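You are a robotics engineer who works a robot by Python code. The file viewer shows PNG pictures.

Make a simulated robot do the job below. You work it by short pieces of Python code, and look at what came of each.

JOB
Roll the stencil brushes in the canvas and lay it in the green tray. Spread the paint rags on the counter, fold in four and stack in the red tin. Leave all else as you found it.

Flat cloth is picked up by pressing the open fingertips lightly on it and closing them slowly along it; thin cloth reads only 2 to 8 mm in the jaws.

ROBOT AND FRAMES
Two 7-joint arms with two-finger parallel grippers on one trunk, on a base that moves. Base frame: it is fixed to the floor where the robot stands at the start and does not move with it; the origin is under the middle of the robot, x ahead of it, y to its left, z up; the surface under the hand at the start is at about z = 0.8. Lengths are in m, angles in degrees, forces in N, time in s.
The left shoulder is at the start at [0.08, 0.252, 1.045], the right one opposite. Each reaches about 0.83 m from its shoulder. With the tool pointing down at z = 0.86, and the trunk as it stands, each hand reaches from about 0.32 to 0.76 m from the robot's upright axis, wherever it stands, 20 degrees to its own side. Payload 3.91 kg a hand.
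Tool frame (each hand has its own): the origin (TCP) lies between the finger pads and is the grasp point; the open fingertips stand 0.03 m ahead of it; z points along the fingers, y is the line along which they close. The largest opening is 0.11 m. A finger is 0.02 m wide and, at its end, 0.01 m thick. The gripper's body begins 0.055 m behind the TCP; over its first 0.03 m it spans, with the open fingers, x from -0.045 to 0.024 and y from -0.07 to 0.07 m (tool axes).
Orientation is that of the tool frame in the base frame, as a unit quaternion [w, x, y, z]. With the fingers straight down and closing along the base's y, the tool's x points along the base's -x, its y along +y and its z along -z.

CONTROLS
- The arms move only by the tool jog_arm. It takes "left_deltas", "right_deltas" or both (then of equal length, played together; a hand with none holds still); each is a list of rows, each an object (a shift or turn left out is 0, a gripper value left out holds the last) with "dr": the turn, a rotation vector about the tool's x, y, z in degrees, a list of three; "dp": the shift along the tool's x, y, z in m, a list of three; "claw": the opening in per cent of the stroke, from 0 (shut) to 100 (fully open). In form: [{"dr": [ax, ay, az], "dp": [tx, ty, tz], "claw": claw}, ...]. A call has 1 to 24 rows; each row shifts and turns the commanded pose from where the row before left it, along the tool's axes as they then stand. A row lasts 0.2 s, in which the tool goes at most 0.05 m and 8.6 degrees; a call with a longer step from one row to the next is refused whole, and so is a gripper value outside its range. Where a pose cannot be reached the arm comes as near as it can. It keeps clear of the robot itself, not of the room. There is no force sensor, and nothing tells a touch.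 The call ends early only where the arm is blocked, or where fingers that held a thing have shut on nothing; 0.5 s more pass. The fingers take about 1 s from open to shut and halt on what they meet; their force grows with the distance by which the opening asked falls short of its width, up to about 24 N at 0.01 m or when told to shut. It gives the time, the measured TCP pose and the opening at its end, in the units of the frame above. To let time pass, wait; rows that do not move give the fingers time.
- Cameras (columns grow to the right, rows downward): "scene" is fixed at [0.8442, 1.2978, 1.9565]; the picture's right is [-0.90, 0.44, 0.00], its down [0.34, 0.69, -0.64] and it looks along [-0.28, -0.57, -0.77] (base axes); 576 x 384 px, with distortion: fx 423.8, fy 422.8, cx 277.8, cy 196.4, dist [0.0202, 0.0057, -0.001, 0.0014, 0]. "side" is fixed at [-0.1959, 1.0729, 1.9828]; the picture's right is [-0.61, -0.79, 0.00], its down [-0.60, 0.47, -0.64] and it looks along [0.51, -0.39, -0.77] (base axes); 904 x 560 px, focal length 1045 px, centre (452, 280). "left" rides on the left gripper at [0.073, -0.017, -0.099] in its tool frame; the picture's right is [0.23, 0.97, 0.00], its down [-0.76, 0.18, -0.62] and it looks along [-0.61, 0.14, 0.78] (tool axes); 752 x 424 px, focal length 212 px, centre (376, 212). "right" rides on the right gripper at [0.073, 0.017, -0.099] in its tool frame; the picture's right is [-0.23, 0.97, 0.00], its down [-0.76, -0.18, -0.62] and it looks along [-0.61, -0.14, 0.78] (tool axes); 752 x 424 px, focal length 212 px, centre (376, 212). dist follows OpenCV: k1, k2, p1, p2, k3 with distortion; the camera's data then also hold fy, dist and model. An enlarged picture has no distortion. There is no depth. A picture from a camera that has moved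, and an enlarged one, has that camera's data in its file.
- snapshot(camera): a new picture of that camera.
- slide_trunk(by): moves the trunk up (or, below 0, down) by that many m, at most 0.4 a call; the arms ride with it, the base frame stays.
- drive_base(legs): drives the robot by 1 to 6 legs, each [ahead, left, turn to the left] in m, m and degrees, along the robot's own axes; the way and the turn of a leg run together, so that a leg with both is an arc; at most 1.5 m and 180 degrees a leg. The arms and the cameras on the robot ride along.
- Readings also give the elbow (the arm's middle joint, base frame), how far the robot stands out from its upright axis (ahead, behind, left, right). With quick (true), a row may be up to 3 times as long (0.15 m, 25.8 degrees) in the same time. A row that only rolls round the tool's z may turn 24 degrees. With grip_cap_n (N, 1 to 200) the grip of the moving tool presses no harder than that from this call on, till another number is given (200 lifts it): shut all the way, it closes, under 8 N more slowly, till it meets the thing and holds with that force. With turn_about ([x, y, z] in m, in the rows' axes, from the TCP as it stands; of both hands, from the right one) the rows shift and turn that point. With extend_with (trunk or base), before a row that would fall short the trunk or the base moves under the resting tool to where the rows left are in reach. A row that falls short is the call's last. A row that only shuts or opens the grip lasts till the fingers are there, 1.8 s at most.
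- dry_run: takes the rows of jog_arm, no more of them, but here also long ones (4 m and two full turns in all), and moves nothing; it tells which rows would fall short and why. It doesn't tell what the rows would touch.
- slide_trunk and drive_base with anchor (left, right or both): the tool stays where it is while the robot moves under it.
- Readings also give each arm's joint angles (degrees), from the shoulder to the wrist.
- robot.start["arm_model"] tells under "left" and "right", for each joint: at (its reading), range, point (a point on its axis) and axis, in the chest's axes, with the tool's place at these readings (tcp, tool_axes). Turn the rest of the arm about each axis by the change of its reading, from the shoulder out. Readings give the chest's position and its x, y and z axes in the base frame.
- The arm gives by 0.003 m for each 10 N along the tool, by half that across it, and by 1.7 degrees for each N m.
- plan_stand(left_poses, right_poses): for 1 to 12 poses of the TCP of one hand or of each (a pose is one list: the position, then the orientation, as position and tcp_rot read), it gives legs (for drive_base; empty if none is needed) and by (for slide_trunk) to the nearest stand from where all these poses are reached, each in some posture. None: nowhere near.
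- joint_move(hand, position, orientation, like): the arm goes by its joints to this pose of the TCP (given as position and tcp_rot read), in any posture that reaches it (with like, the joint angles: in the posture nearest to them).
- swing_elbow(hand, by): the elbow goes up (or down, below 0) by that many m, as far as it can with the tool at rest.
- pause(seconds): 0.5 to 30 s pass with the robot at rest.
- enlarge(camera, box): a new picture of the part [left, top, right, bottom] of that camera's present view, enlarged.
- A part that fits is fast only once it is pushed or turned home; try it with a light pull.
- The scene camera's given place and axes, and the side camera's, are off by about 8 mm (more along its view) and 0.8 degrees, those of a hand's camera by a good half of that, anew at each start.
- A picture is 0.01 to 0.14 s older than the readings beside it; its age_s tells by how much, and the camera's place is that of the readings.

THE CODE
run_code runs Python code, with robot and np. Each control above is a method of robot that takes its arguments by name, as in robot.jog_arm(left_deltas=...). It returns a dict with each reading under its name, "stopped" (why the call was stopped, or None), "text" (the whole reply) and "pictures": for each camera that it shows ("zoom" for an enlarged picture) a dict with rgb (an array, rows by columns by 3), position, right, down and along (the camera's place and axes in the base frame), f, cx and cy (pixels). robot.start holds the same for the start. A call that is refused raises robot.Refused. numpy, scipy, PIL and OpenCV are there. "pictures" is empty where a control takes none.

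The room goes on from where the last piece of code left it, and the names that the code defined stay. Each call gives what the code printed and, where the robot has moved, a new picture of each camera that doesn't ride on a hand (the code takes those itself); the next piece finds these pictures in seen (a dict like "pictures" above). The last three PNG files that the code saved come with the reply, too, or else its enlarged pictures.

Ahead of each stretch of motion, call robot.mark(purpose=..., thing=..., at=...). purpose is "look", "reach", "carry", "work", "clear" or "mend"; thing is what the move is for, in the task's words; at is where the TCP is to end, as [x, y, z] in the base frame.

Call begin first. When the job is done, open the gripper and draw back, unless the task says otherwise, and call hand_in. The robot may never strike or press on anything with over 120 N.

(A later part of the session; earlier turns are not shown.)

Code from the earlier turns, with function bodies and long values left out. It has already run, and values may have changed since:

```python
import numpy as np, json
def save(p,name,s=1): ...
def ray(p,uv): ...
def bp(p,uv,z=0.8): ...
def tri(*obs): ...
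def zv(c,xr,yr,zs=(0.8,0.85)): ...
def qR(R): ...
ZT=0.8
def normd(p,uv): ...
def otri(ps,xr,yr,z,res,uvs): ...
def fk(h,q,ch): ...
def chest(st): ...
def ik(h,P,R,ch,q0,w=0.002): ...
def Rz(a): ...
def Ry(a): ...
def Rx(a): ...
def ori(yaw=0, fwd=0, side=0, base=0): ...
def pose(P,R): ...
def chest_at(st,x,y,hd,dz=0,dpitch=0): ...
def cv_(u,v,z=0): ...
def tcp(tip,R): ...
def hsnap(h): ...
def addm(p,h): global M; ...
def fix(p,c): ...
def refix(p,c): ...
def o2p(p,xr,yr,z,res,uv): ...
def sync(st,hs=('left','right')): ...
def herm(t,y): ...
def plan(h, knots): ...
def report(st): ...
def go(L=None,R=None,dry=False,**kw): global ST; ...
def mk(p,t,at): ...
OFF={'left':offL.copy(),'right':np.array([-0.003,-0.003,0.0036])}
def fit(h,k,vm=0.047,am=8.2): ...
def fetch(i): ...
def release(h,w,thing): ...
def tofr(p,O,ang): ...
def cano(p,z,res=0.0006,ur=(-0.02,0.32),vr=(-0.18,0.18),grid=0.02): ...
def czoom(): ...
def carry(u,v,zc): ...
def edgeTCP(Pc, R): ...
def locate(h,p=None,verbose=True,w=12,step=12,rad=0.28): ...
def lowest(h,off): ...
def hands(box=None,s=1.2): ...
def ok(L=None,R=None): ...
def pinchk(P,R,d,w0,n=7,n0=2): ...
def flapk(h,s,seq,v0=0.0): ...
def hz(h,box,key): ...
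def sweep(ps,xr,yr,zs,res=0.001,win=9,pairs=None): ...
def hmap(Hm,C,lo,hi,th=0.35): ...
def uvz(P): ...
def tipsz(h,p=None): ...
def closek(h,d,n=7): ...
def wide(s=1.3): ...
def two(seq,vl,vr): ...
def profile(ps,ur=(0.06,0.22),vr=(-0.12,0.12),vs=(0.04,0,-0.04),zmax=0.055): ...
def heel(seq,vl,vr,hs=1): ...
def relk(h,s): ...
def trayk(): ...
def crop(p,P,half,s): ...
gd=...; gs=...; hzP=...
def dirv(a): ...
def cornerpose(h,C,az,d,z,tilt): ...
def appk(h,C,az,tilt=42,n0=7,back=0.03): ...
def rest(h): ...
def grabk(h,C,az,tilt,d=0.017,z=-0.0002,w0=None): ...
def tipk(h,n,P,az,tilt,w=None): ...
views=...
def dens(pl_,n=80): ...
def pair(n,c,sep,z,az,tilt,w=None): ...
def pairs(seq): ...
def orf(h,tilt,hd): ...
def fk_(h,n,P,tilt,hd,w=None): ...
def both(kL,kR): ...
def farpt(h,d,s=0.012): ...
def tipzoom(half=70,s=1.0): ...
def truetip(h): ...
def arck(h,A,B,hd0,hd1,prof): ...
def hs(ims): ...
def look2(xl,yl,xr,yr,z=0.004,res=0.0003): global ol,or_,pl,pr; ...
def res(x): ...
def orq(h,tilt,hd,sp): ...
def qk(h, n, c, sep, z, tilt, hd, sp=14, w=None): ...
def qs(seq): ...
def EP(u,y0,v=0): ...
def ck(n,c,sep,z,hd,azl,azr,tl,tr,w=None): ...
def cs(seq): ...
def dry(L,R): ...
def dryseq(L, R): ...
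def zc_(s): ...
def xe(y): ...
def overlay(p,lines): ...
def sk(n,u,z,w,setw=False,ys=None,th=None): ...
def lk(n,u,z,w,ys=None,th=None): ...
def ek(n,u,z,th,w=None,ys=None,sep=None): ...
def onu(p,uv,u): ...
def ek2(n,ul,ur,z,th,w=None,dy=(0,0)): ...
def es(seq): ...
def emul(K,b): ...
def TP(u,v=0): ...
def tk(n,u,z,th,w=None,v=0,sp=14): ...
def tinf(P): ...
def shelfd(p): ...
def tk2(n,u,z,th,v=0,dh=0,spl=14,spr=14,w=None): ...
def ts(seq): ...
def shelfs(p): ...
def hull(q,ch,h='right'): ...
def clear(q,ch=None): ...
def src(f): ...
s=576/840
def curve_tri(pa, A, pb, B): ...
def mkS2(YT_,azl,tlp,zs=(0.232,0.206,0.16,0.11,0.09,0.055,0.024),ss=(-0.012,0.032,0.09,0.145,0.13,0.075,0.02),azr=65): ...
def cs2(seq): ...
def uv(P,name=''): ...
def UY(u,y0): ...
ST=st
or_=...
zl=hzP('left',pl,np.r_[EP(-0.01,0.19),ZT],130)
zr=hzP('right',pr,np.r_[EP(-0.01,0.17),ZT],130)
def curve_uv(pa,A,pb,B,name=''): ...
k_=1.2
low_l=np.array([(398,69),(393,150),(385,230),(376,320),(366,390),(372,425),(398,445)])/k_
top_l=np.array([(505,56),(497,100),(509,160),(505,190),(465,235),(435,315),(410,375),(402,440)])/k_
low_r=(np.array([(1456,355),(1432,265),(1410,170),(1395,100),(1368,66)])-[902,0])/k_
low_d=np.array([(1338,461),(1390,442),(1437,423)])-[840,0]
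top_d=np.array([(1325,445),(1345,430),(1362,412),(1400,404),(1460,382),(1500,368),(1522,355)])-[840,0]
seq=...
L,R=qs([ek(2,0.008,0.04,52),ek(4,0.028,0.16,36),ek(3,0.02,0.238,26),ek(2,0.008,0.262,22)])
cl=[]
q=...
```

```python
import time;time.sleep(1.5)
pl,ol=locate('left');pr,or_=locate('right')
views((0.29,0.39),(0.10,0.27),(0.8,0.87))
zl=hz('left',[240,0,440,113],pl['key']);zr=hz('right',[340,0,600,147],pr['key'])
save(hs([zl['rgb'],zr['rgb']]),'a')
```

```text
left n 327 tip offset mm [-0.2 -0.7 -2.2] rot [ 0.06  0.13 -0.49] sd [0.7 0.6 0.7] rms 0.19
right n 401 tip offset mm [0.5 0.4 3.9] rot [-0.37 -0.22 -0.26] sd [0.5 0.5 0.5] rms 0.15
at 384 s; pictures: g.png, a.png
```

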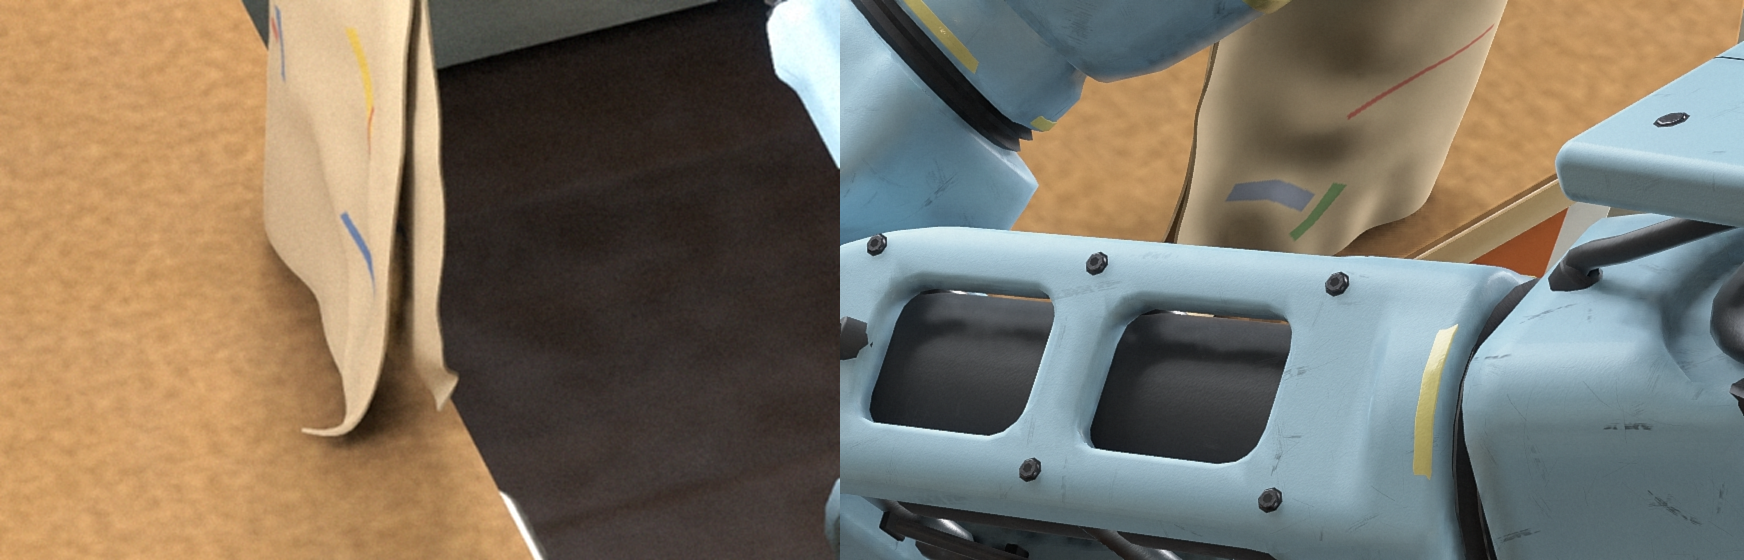

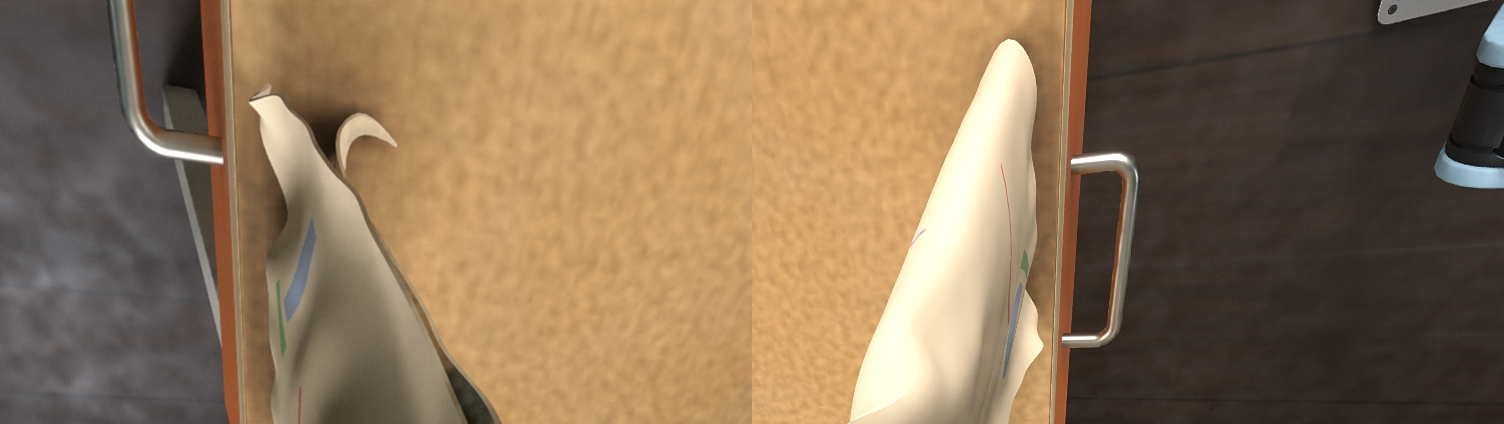

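```python
uv(tri((gs,(303*s,431*s)),(zl,(397,146))),'B tip')
uv(tri((gs,(348*s,432*s)),(zl,(352,118))),'B bend')
uv(tri((gs,(440*s,410*s)),(zl,(269,85))),'low corner')
uv(tri((gs,(458*s,374*s)),(zl,(250,101))),'low corner2')
uv(tri((gd,(1424-840,208)),(zr,(1022-752,45))),'fold end')
uv(tri((gs,(268*s,240*s)),(zr,(1000-752,45))),'fold end')
```

```text
B tip u 0.0543 y0 0.2232 z 0.0066
B bend u 0.0391 y0 0.2278 z 0.0045
low corner u 0.0096 y0 0.2351 z 0.0115
low corner2 u 0.0022 y0 0.2332 z 0.0236
fold end u 0.0157 y0 0.1104 z -0.0058
fold end u 0.0276 y0 0.1106 z -0.0121
at 384 s; pictures: none, as the robot has not moved
```

```python
OFF['left']=np.array([-0.003,-0.001,-0.002]);OFF['right']=np.array([0.002,0.0003,0.0052])
L,R=qs([ek(2,0.052,0.245,19),ek(2,0.105,0.202,13),ek(2,0.16,0.152,6),ek(3,0.212,0.11,-3),ek(3,0.175,0.108,3),ek(2,0.145,0.094,16),ek(3,0.10,0.061,36),ek(3,0.06,0.032,52)])
q=ST['right_joint angles'];cl=[]
for k in R:
    q=ik('right',k[1],k[2],chest(ST),q)[0];cl.append(np.round(clear(q),3))
print(cl)
if min(min(c) for c in cl)>0.04 and dry(L,R):
    mk('work','paint rags',L[-1][1]);go(L=L,R=R);pl,ol=locate('left');pr,or_=locate('right');hands();views((0.30,0.50),(0.08,0.27),(0.79,0.84))
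```

```text
[array([0.166, 0.346]), array([0.161, 0.309]), array([0.163, 0.283]), array([0.18 , 0.278]), array([0.167, 0.284]), array([0.163, 0.305]), array([0.179, 0.361]), array([0.22 , 0.419])]
20 every row is in reach
left [0.3722 0.2229 0.8538] off mm [-0.6  0.1  0.7] deg [ 0.1 -0.1  0. ] w 0.0026 [39.3, 33.4, -76.7, 118.0, -14.8, -67.1, -9.6]
right [0.3585 0.1233 0.8452] off mm [-0.5 -0.  -0.7] deg [ 0.2  0.1 -0.2] w 0.0029 [70.3, 24.2, -113.1, 113.9, -8.3, -76.0, 22.0]
left n 221 tip offset mm [-6.2 -1.1 -0.7] rot [ 0.52  0.1  -1.05] sd [0.4 0.4 0.4] rms 0.14
right n 359 tip offset mm [2.9 0.1 6.2] rot [ 0.02 -0.2  -0.84] sd [0.3 0.3 0.3] rms 0.12
at 389 s; pictures: scene, side, hands.png, g.png
```

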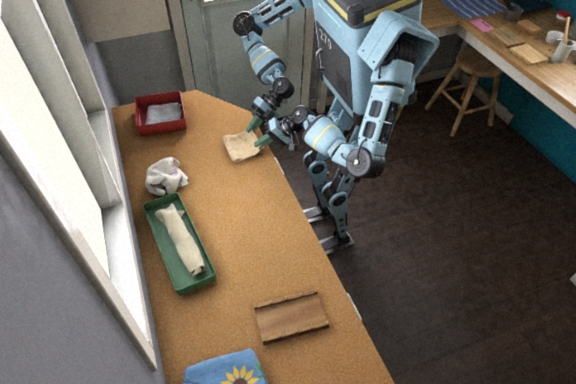

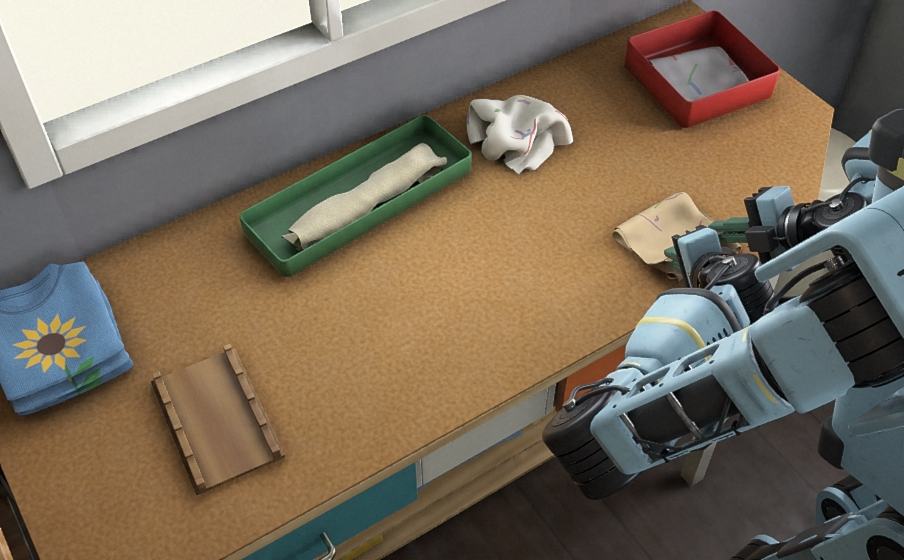

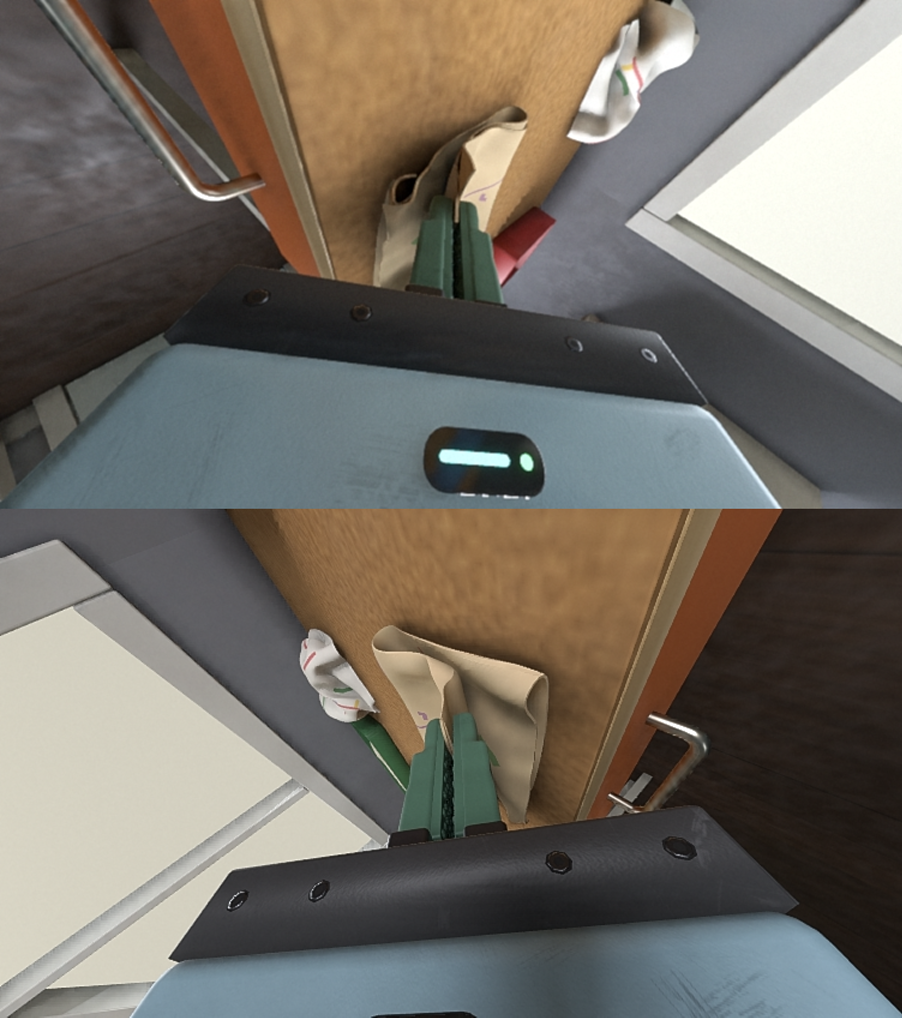

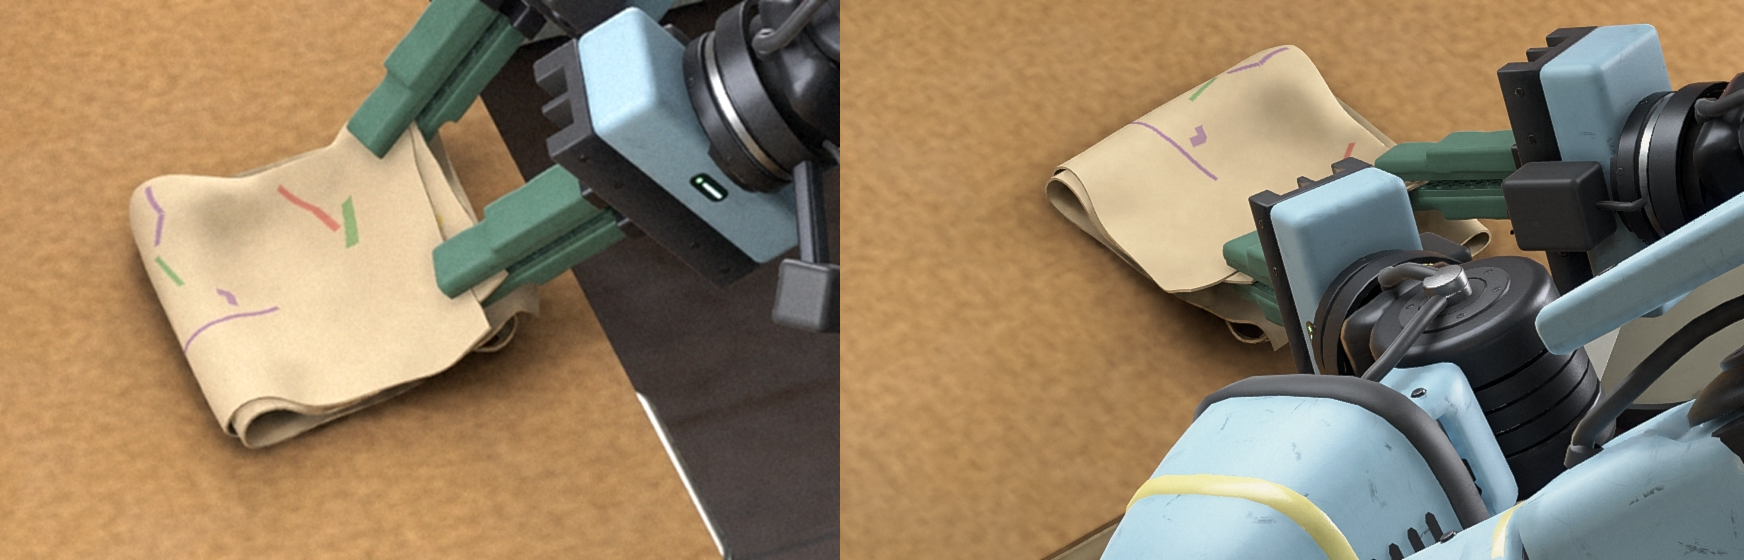

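```python
zl=hzP('left',pl,np.r_[EP(0.06,0.22),ZT+0.01],110);zr=hzP('right',pr,np.r_[EP(0.06,0.15),ZT+0.01],130)
save(hs([zl['rgb'],zr['rgb']]),'a',1.2)
uv(tri((gs,(250*s,446*s)),(gd,(1047-840,186))),'fold L')
uv(tri((gs,(133*s,195*s)),(gd,(1295-840,45))),'fold R')
uv(tri((gs,(490*s,330*s)),(pl,(459/1.2,200/1.2))),'topC?')
uv(bp(gd,(1289-840,339),ZT+0.003),'tail L');uv(bp(gs,(540*s,300*s),ZT+0.003),'tail L')
uv(tri((gd,(1487-840,236)),(pr,(546/1.2,(675-509)/1.2))),'tail R')
```

```text
fold L u 0.1509 y0 0.2481 z 0.0100
fold R u 0.1533 y0 0.1047 z 0.0154
topC? u 0.0503 y0 0.2412 z 0.0355
tail L u 0.0321 y0 0.2108 z 0.0030
tail L u 0.0185 y0 0.2084 z 0.0030
tail R u 0.0263 y0 0.1028 z 0.0044
at 389 s; pictures: a.png
```

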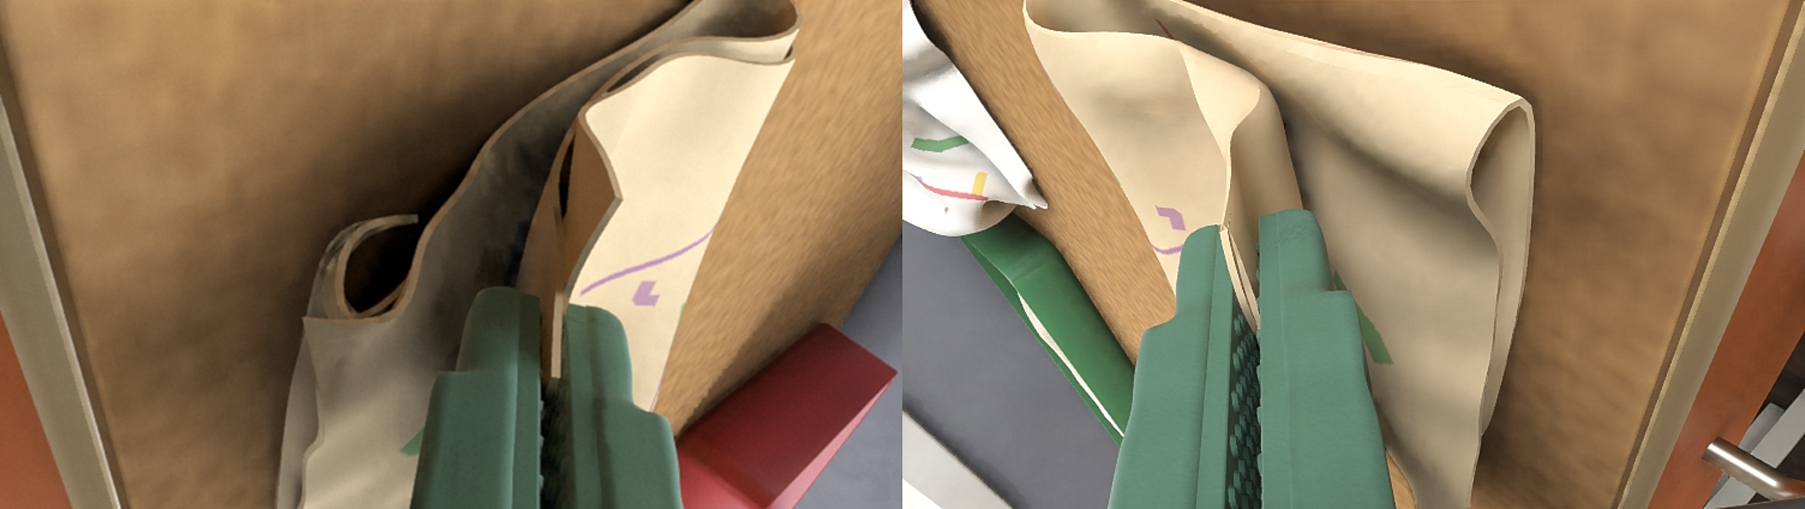

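```python
L,R=qs([ek(3,0.09,0.12,34),ek(3,0.125,0.205,14),ek(2,0.17,0.203,6),ek(3,0.232,0.15,-1),ek(2,0.262,0.115,-4)])
q=ST['right_joint angles'];cl=[]
for k in R:
    q=ik('right',k[1],k[2],chest(ST),q)[0];cl.append(np.round(clear(q),3))
print(cl)
if min(min(c) for c in cl)>0.04 and dry(L,R):
    mk('mend','paint rags',L[-1][1]);go(L=L,R=R);pl,ol=locate('left');pr,or_=locate('right');hands();views((0.35,0.50),(0.09,0.26),(0.79,0.84))
```

```text
[array([0.175, 0.347]), array([0.16 , 0.301]), array([0.161, 0.28 ]), array([0.18 , 0.271]), array([0.24 , 0.276])]
13 every row is in reach
left [0.5981 0.201  0.9483] off mm [-0.7 -1.6  1.1] deg [-0.2 -0.2 -0.2] w 0.0026 [83.8, -2.0, -55.2, 26.9, 65.4, -86.4, -66.6]
right [0.5849 0.1041 0.9387] off mm [-0.2  0.9 -1.3] deg [ 0.5 -0.1  0.1] w 0.0029 [89.6, -8.6, -84.4, 14.9, 94.8, -78.5, -68.6]
few matches 0
right n 484 tip offset mm [-0.9  3.7  6.5] rot [0.26 0.33 0.07] sd [0.1 0.1 0.1] rms 0.16
at 393 s; pictures: scene, side, hands.png, g.png
```

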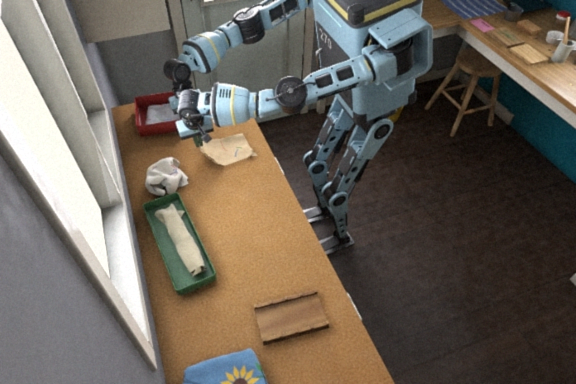

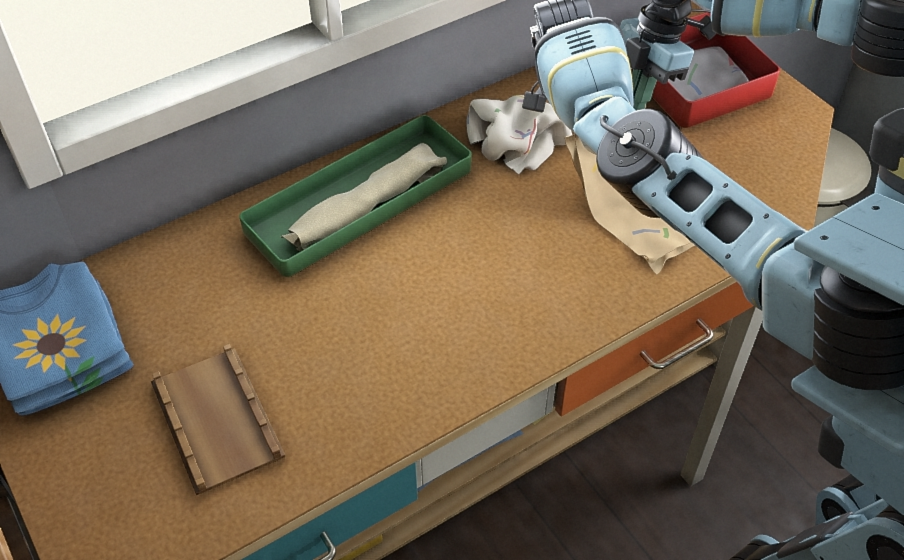

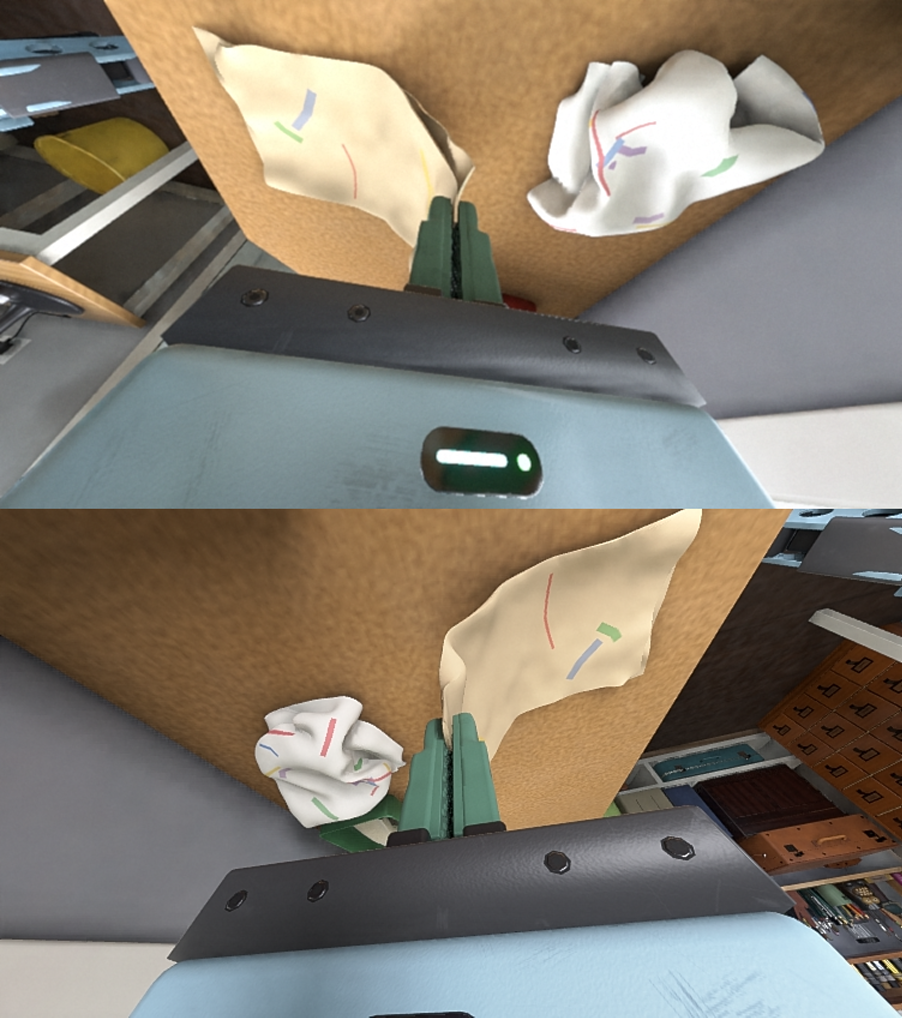

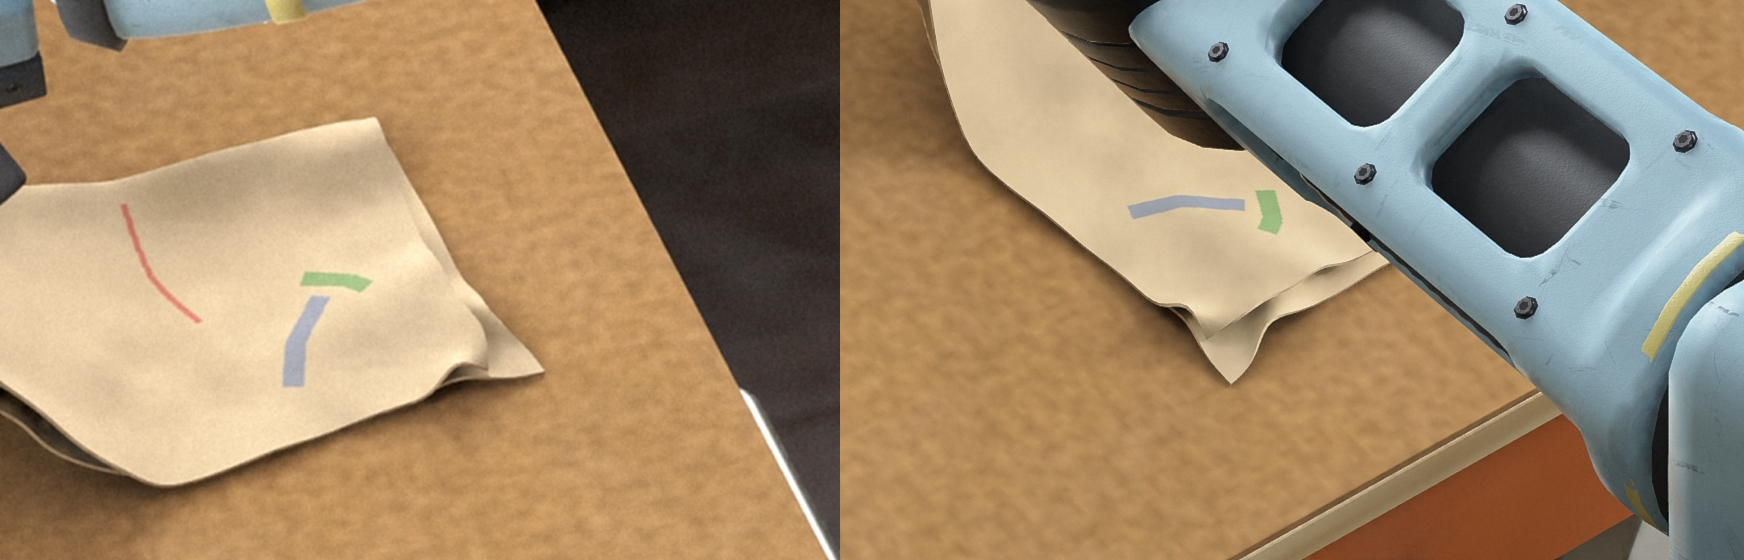

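```python
uv(tri((gs,(544*s,373*s)),(gd,(1231-840,384))),'B tip')
uv(tri((gs,(489*s,370*s)),(gd,(1208-840,340))),'2nd corner')
uv(bp(gs,(463*s,278*s),ZT+0.002),'bottom hem mid')
uv(bp(gs,(440*s,255*s),ZT+0.005),'2nd hem mid')
uv(bp(gs,(377*s,118*s),ZT+0.012),'fold end')
uv(bp(gs,(110*s,181*s),ZT+0.01),'fold side');uv(bp(gs,(300*s,440*s),ZT+0.003),'open side')
```

```text
B tip u 0.0590 y0 0.2373 z 0.0004
2nd corner u 0.0768 y0 0.2335 z 0.0045
bottom hem mid u 0.0699 y0 0.1864 z 0.0020
2nd hem mid u 0.0744 y0 0.1761 z 0.0050
fold end u 0.0748 y0 0.1106 z 0.0120
fold side u 0.1695 y0 0.1063 z 0.0100
open side u 0.1448 y0 0.2406 z 0.0030
at 393 s; pictures: none, as the robot has not moved
```

```python
OFF['left']=np.array([-0.0058,-0.001,-0.0008]);OFF['right']=np.array([0.0027,0.0002,0.0062])
YS=0.17
L,R=es([(2,0.234,0.238,0.109,2),(2,0.202,0.208,0.094,16),(3,0.153,0.161,0.061,36),(3,0.108,0.117,0.032,52),(2,0.090,0.099,0.02,56),(2,0.088,0.098,0.009,56),(6,0.001,0.008,0.0085,56)])
q=ST['right_joint angles'];cl=[]
for k in R:
    q=ik('right',k[1],k[2],chest(ST),q)[0];cl.append(np.round(clear(q),3))
print(cl)
if min(min(c) for c in cl)>0.04 and dry(L,R):
    mk('work','paint rags',L[-1][1]);go(L=L,R=R);pl,ol=locate('left');pr,or_=locate('right');tipzoom(130);views((0.28,0.48),(0.08,0.27),(0.78,0.84))
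```

```text
[array([0.185, 0.272]), array([0.17 , 0.282]), array([0.177, 0.327]), array([0.216, 0.384]), array([0.234, 0.406]), array([0.238, 0.412]), array([0.279, 0.464])]
20 every row is in reach
left [0.3142 0.2219 0.829 ] off mm [-0.9 -0.2  2.2] deg [-0.2 -0.6  0.1] w 0.0026 [26.2, 32.4, -75.8, 118.6, -32.3, -65.6, -7.7]
right [0.3082 0.1227 0.8244] off mm [3.4 0.5 4.6] deg [ 0.2 -1.4  0.3] w 0.0026 [59.7, 25.3, -113.6, 115.0, -23.8, -81.6, 21.1]
left n 28 tip offset mm [-6.5 -1.9  0.1] rot [ 0.27  0.08 -1.08] sd [2.6 1.7 1.6] rms 0.13
right n 152 tip offset mm [ 4.3 -0.3  5.6] rot [ 0.05 -0.28 -0.9 ] sd [1.  0.5 0.5] rms 0.13
at 397 s; pictures: scene, side, tips.png, g.png
```

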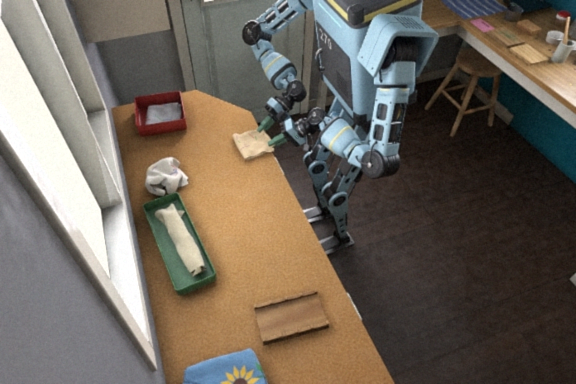

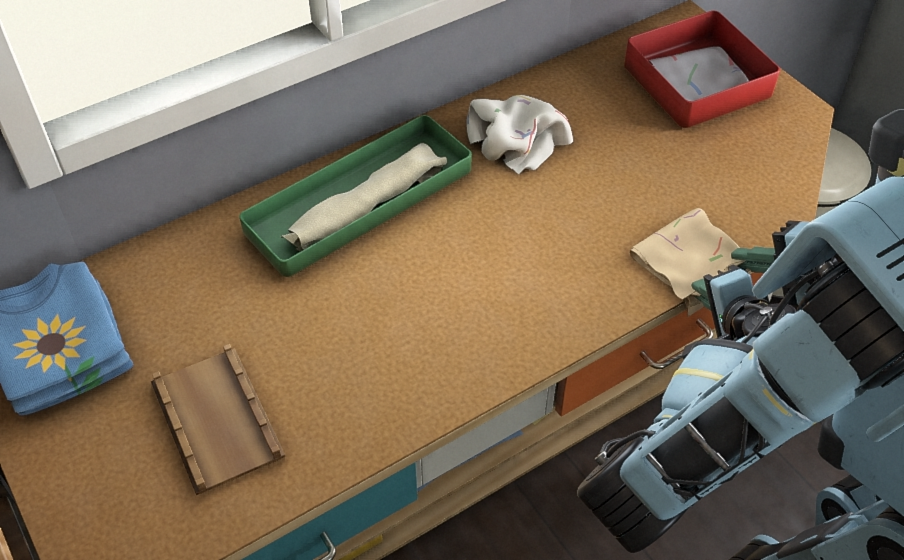

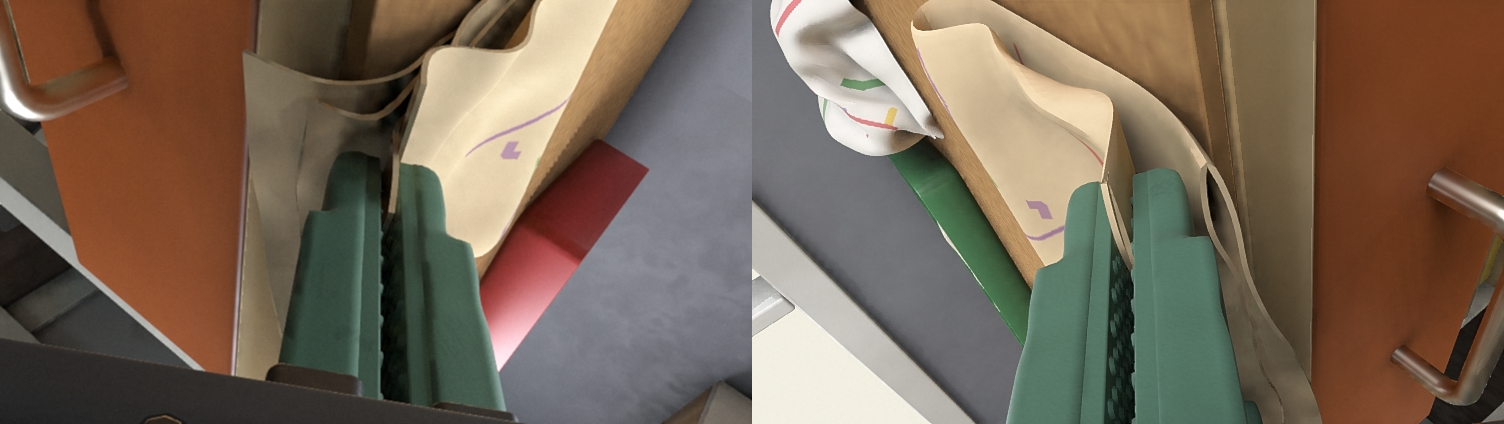

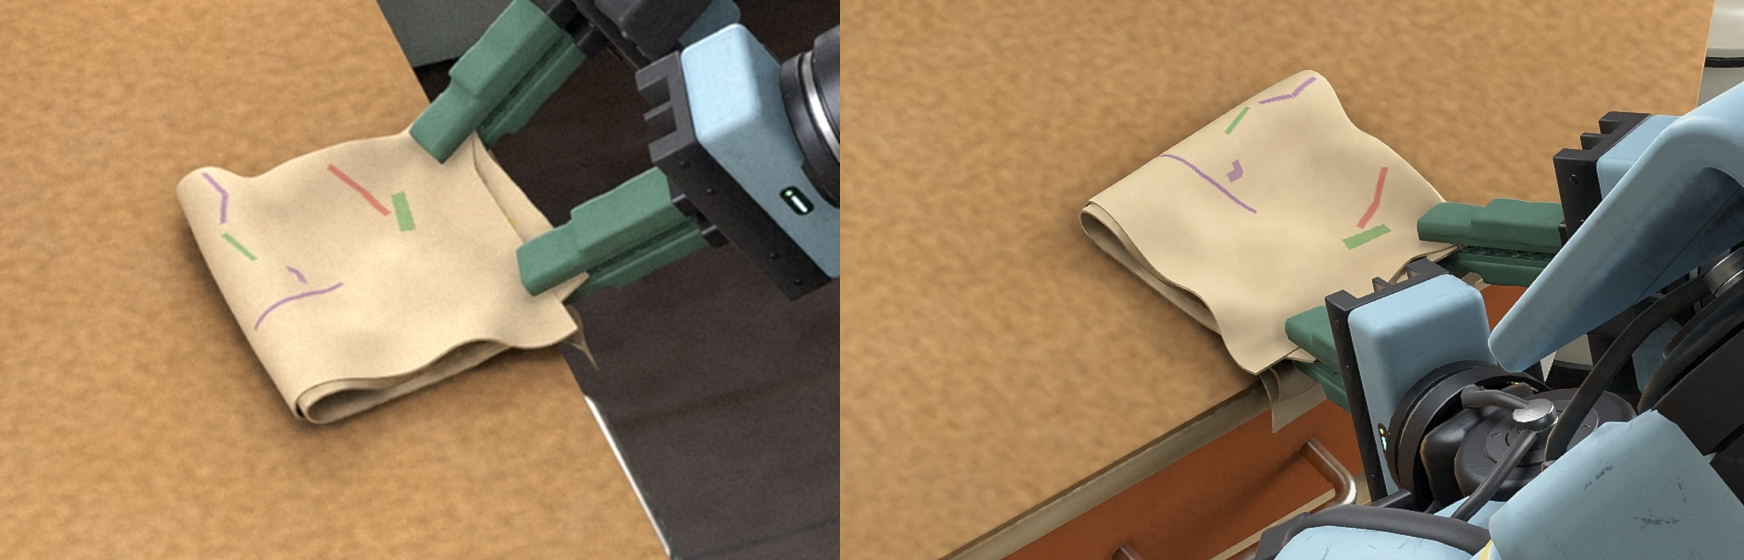

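```python
OFF['left']=np.array([-0.0065,-0.0015,-0.0003]);OFF['right']=np.array([0.0035,0,0.0058])
La,Ra=es([(1,0.002,0.009,0.0135,56)])
L2,R2=qs([lk(2,0.0,0.013,0.022),lk(3,-0.046,0.008,0.048)])
L,R=La+L2,Ra+R2
if dry(L,R):
    mk('clear','paint rags',L[-1][1]);go(L=L,R=R);pl,ol=locate('left');pr,or_=locate('right')
    zl=hzP('left',pl,np.r_[EP(-0.01,0.2),ZT],110);zr=hzP('right',pr,np.r_[EP(-0.01,0.15),ZT],130)
    save(hs([zl['rgb'],zr['rgb']]),'a',1.2);views((0.28,0.48),(0.08,0.27),(0.78,0.84))
```

```text
6 every row is in reach
left [0.2817 0.226  0.8471] off mm [-0.6  0.4  1.4] deg [ 0.  -0.2  0.1] w 0.0475 [23.9, 33.6, -77.9, 124.8, -34.6, -70.6, -8.8]
right [0.2637 0.1263 0.8394] off mm [ 0.1  0.3 -0.2] deg [-0.1 -0.1 -0. ] w 0.0482 [57.3, 24.8, -115.5, 121.7, -25.1, -89.5, 19.4]
left n 38 tip offset mm [-6.7 -1.9  0.7] rot [ 0.43  0.09 -1.03] sd [1.3 1.6 0.5] rms 0.19
right n 113 tip offset mm [ 3.7 -0.4  5.5] rot [ 0.   -0.16 -0.86] sd [0.5 0.5 0.3] rms 0.12
at 399 s; pictures: scene, side, a.png, g.png
```

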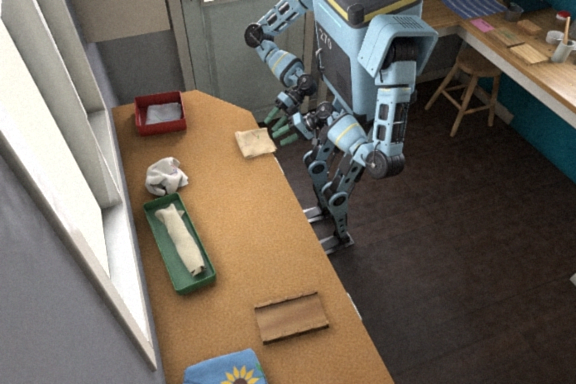

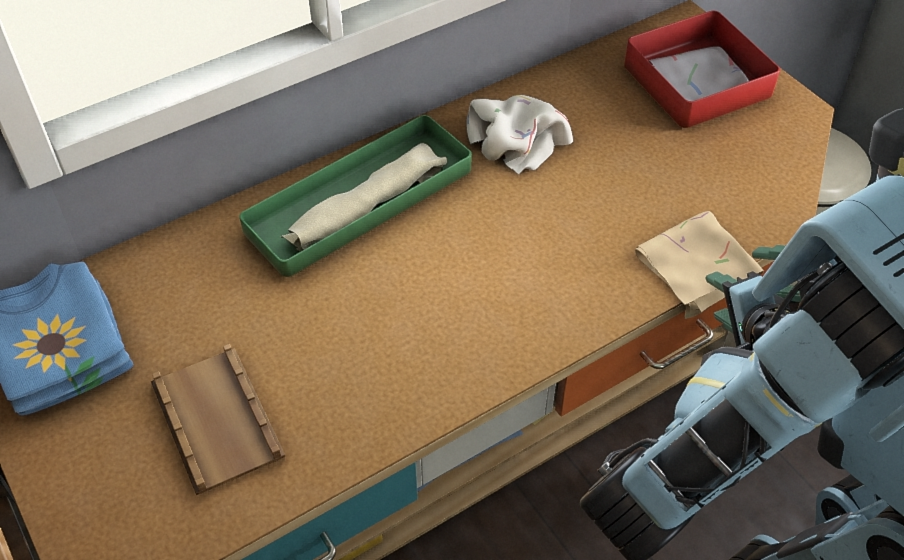

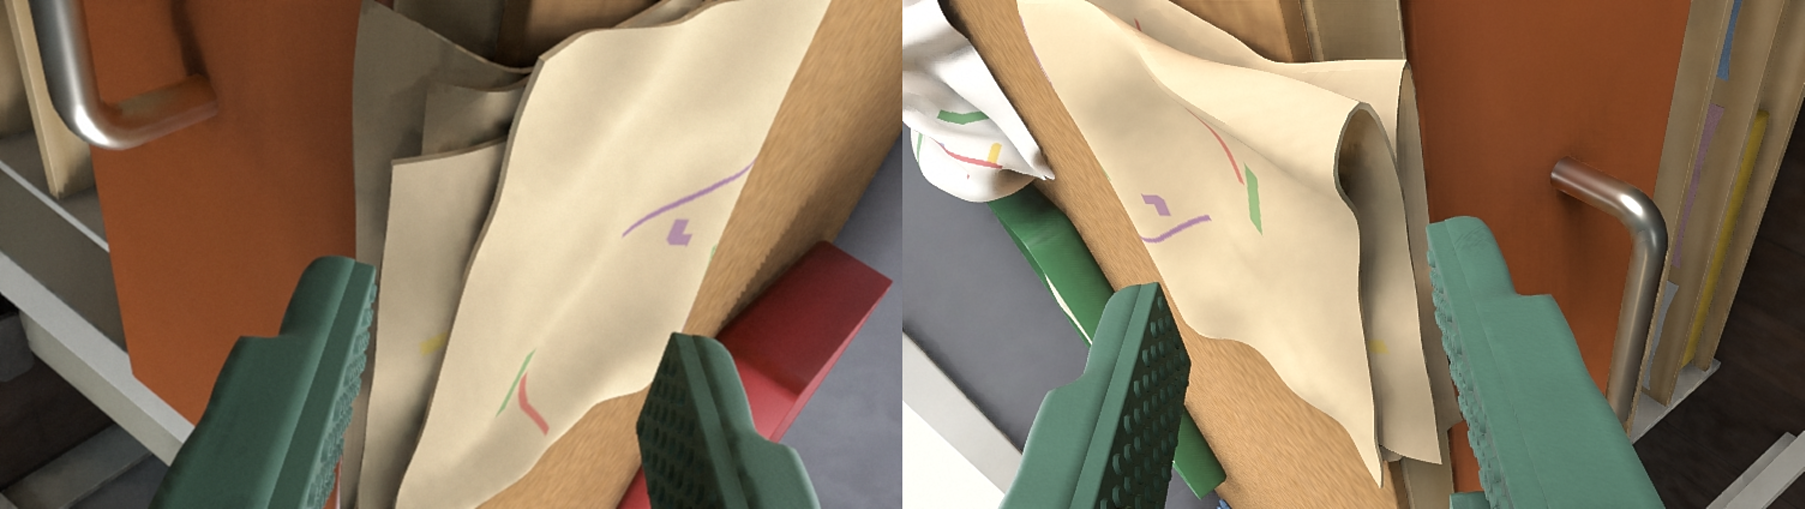

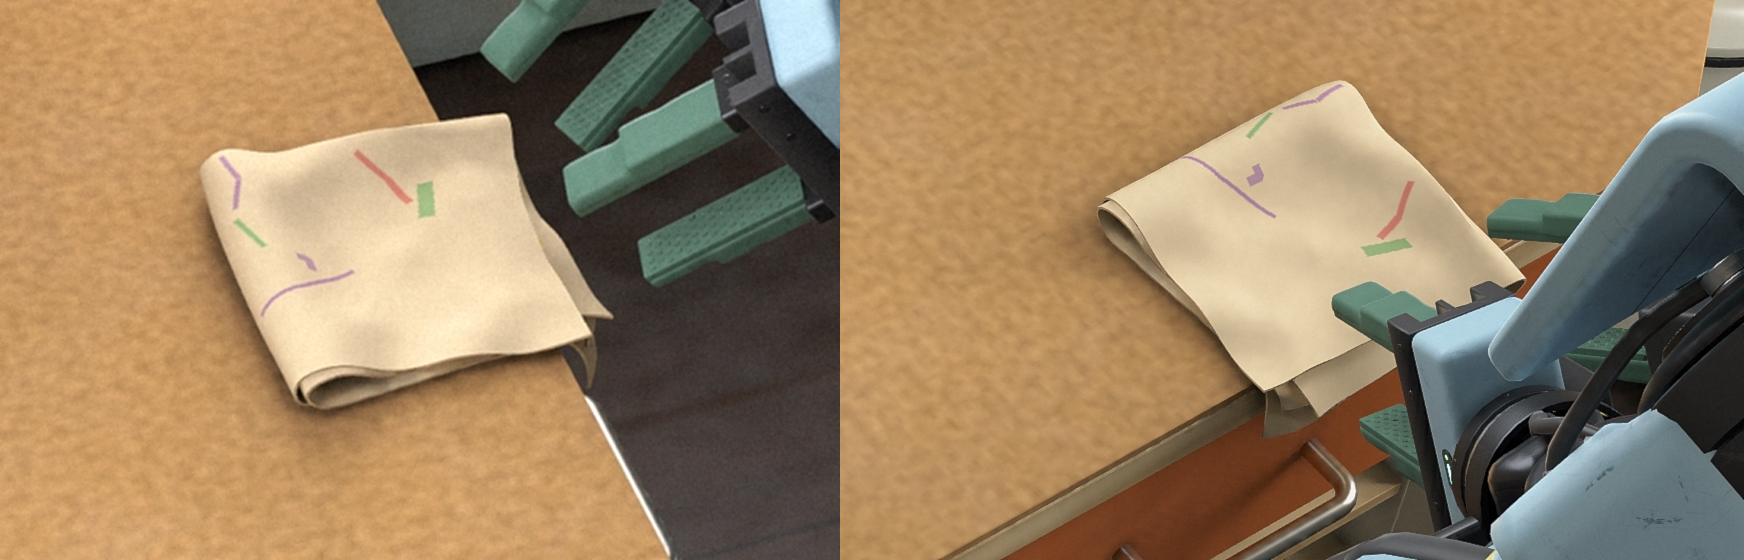

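```python
uv(tri((gs,(589*s,389*s)),(gd,(1264-840,437))),'B tip')
uv(tri((zl,(361/1.2,1/1.2)),(gd,(1264-840,437))),'B tip')
uv(tri((gs,(613*s,318*s)),(gd,(1321-840,417))),'3rd corner')
uv(tri((zl,(428/1.2,84/1.2)),(gd,(1285-840,415))),'2nd corner')
uv(tri((gs,(591*s,336*s)),(gd,(1264-840,391))),'top C')
uv(tri((gs,(508*s,115*s)),(gd,(1524-840,278))),'top fold')
bl=np.array([(361,1),(354,60),(353,130),(357,250),(360,350),(358,505)])/1.2
curve_uv(gd,[(1290-840,430),(1315-840,422)],zl,bl,'bottom hem')
uv(tri((gs,(305*s,405*s)),(gd,(1098-840,212))),'fold L');uv(tri((gs,(203*s,165*s)),(gd,(1347-840,82))),'fold R')
# bottom fold end: only the right camera sees it; rays at given overhang
o,d=ray(zr,((1405-902)/1.2,61/1.2))
for t in np.arange(0.135,0.175,0.005): uv(o+t*d,'ray %.3f'%t)
g3=zv('side',(0.30,0.34),(0.17,0.25),(0.76,0.81));zl3=hzP('left',pl,np.r_[EP(-0.005,0.16),ZT-0.015],60);save(hs([g3['rgb'][:424],zl3['rgb']]),'a')
```

```text
B tip u -0.0118 y0 0.2394 z -0.0258
B tip u -0.0108 y0 0.2378 z -0.0274
3rd corner u -0.0275 y0 0.2258 z -0.0042
2nd corner u -0.0169 y0 0.2356 z -0.0066
top C u -0.0104 y0 0.2458 z 0.0097
top fold u -0.0254 y0 0.1104 z 0.0096
bottom hem e0.0000 u -0.0161 y0 0.2287 z -0.0233
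bottom hem e0.0002 u -0.0215 y0 0.2206 z -0.0177
fold L u 0.1070 y0 0.2399 z 0.0085
fold R u 0.1031 y0 0.0977 z 0.0125
ray 0.135 u -0.0313 y0 0.0964 z -0.0044
ray 0.140 u -0.0279 y0 0.0988 z -0.0071
ray 0.145 u -0.0245 y0 0.1012 z -0.0099
ray 0.150 u -0.0210 y0 0.1036 z -0.0126
ray 0.155 u -0.0176 y0 0.1061 z -0.0153
ray 0.160 u -0.0142 y0 0.1085 z -0.0180
ray 0.165 u -0.0108 y0 0.1109 z -0.0207
ray 0.170 u -0.0074 y0 0.1133 z -0.0235
at 399 s; pictures: a.png
```

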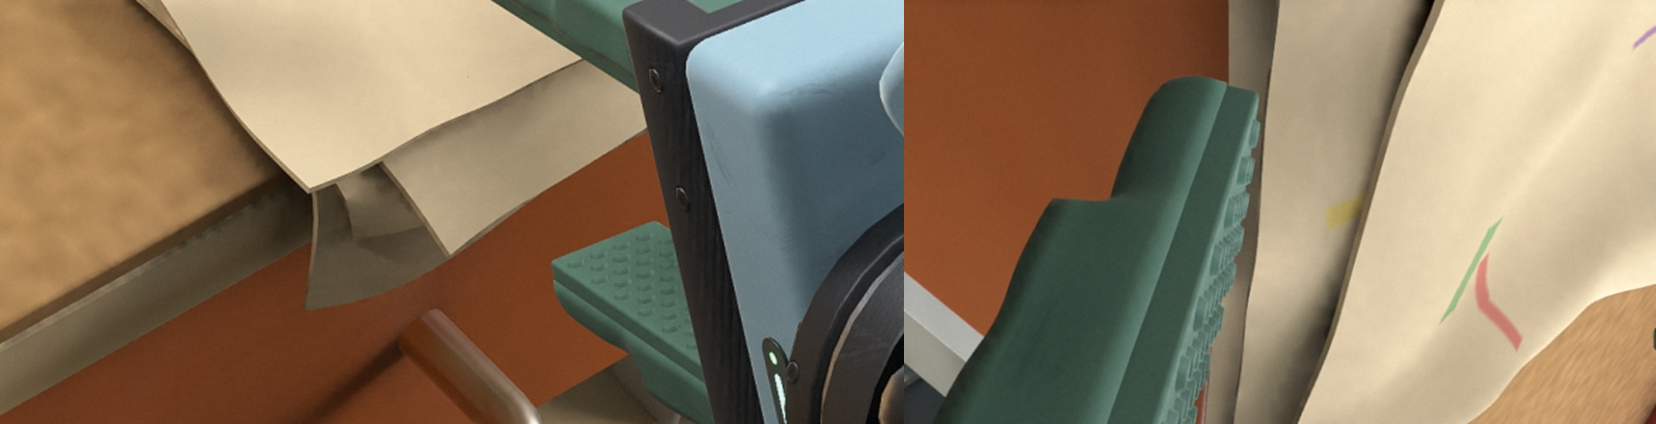

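```python
YS=0.169;SQ=0.088
seq=[lk(1,-0.053,-0.010,0.058),lk(2,-0.043,-0.039,0.08),lk(2,-0.012,-0.041,0.08),lk(1,-0.005,-0.036,0.076),lk(1,-0.006,-0.026,0.066),lk(2,-0.013,-0.011,0.05),lk(2,-0.011,0.003,0.034),lk(1,-0.005,0.011,0.024),lk(2,0.003,0.013,0.012),lk(2,0.003,0.013,0.0),lk(1,0.003,0.013,0.0)]
L,R=qs(seq)
if dry(L,R):
    mk('reach','paint rags',L[-1][1]);go(L=L,R=R);tipzoom(100);views((0.28,0.46),(0.08,0.27),(0.78,0.84))
```

```text
17 every row is in reach
left [0.3173 0.2231 0.8313] off mm [-0.5 -0.3  0.5] deg [ 0.2 -0.1 -0.1] w 0.0044 [27.3, 32.8, -76.2, 119.0, -30.6, -66.0, -8.1]
right [0.2984 0.1196 0.8238] off mm [-0.3 -0.2 -0.9] deg [ 0.3 -0.1 -0.1] w 0.0044 [59.5, 25.6, -114.3, 116.4, -23.1, -82.7, 21.4]
at 403 s; pictures: scene, side, tips.png, g.png
```

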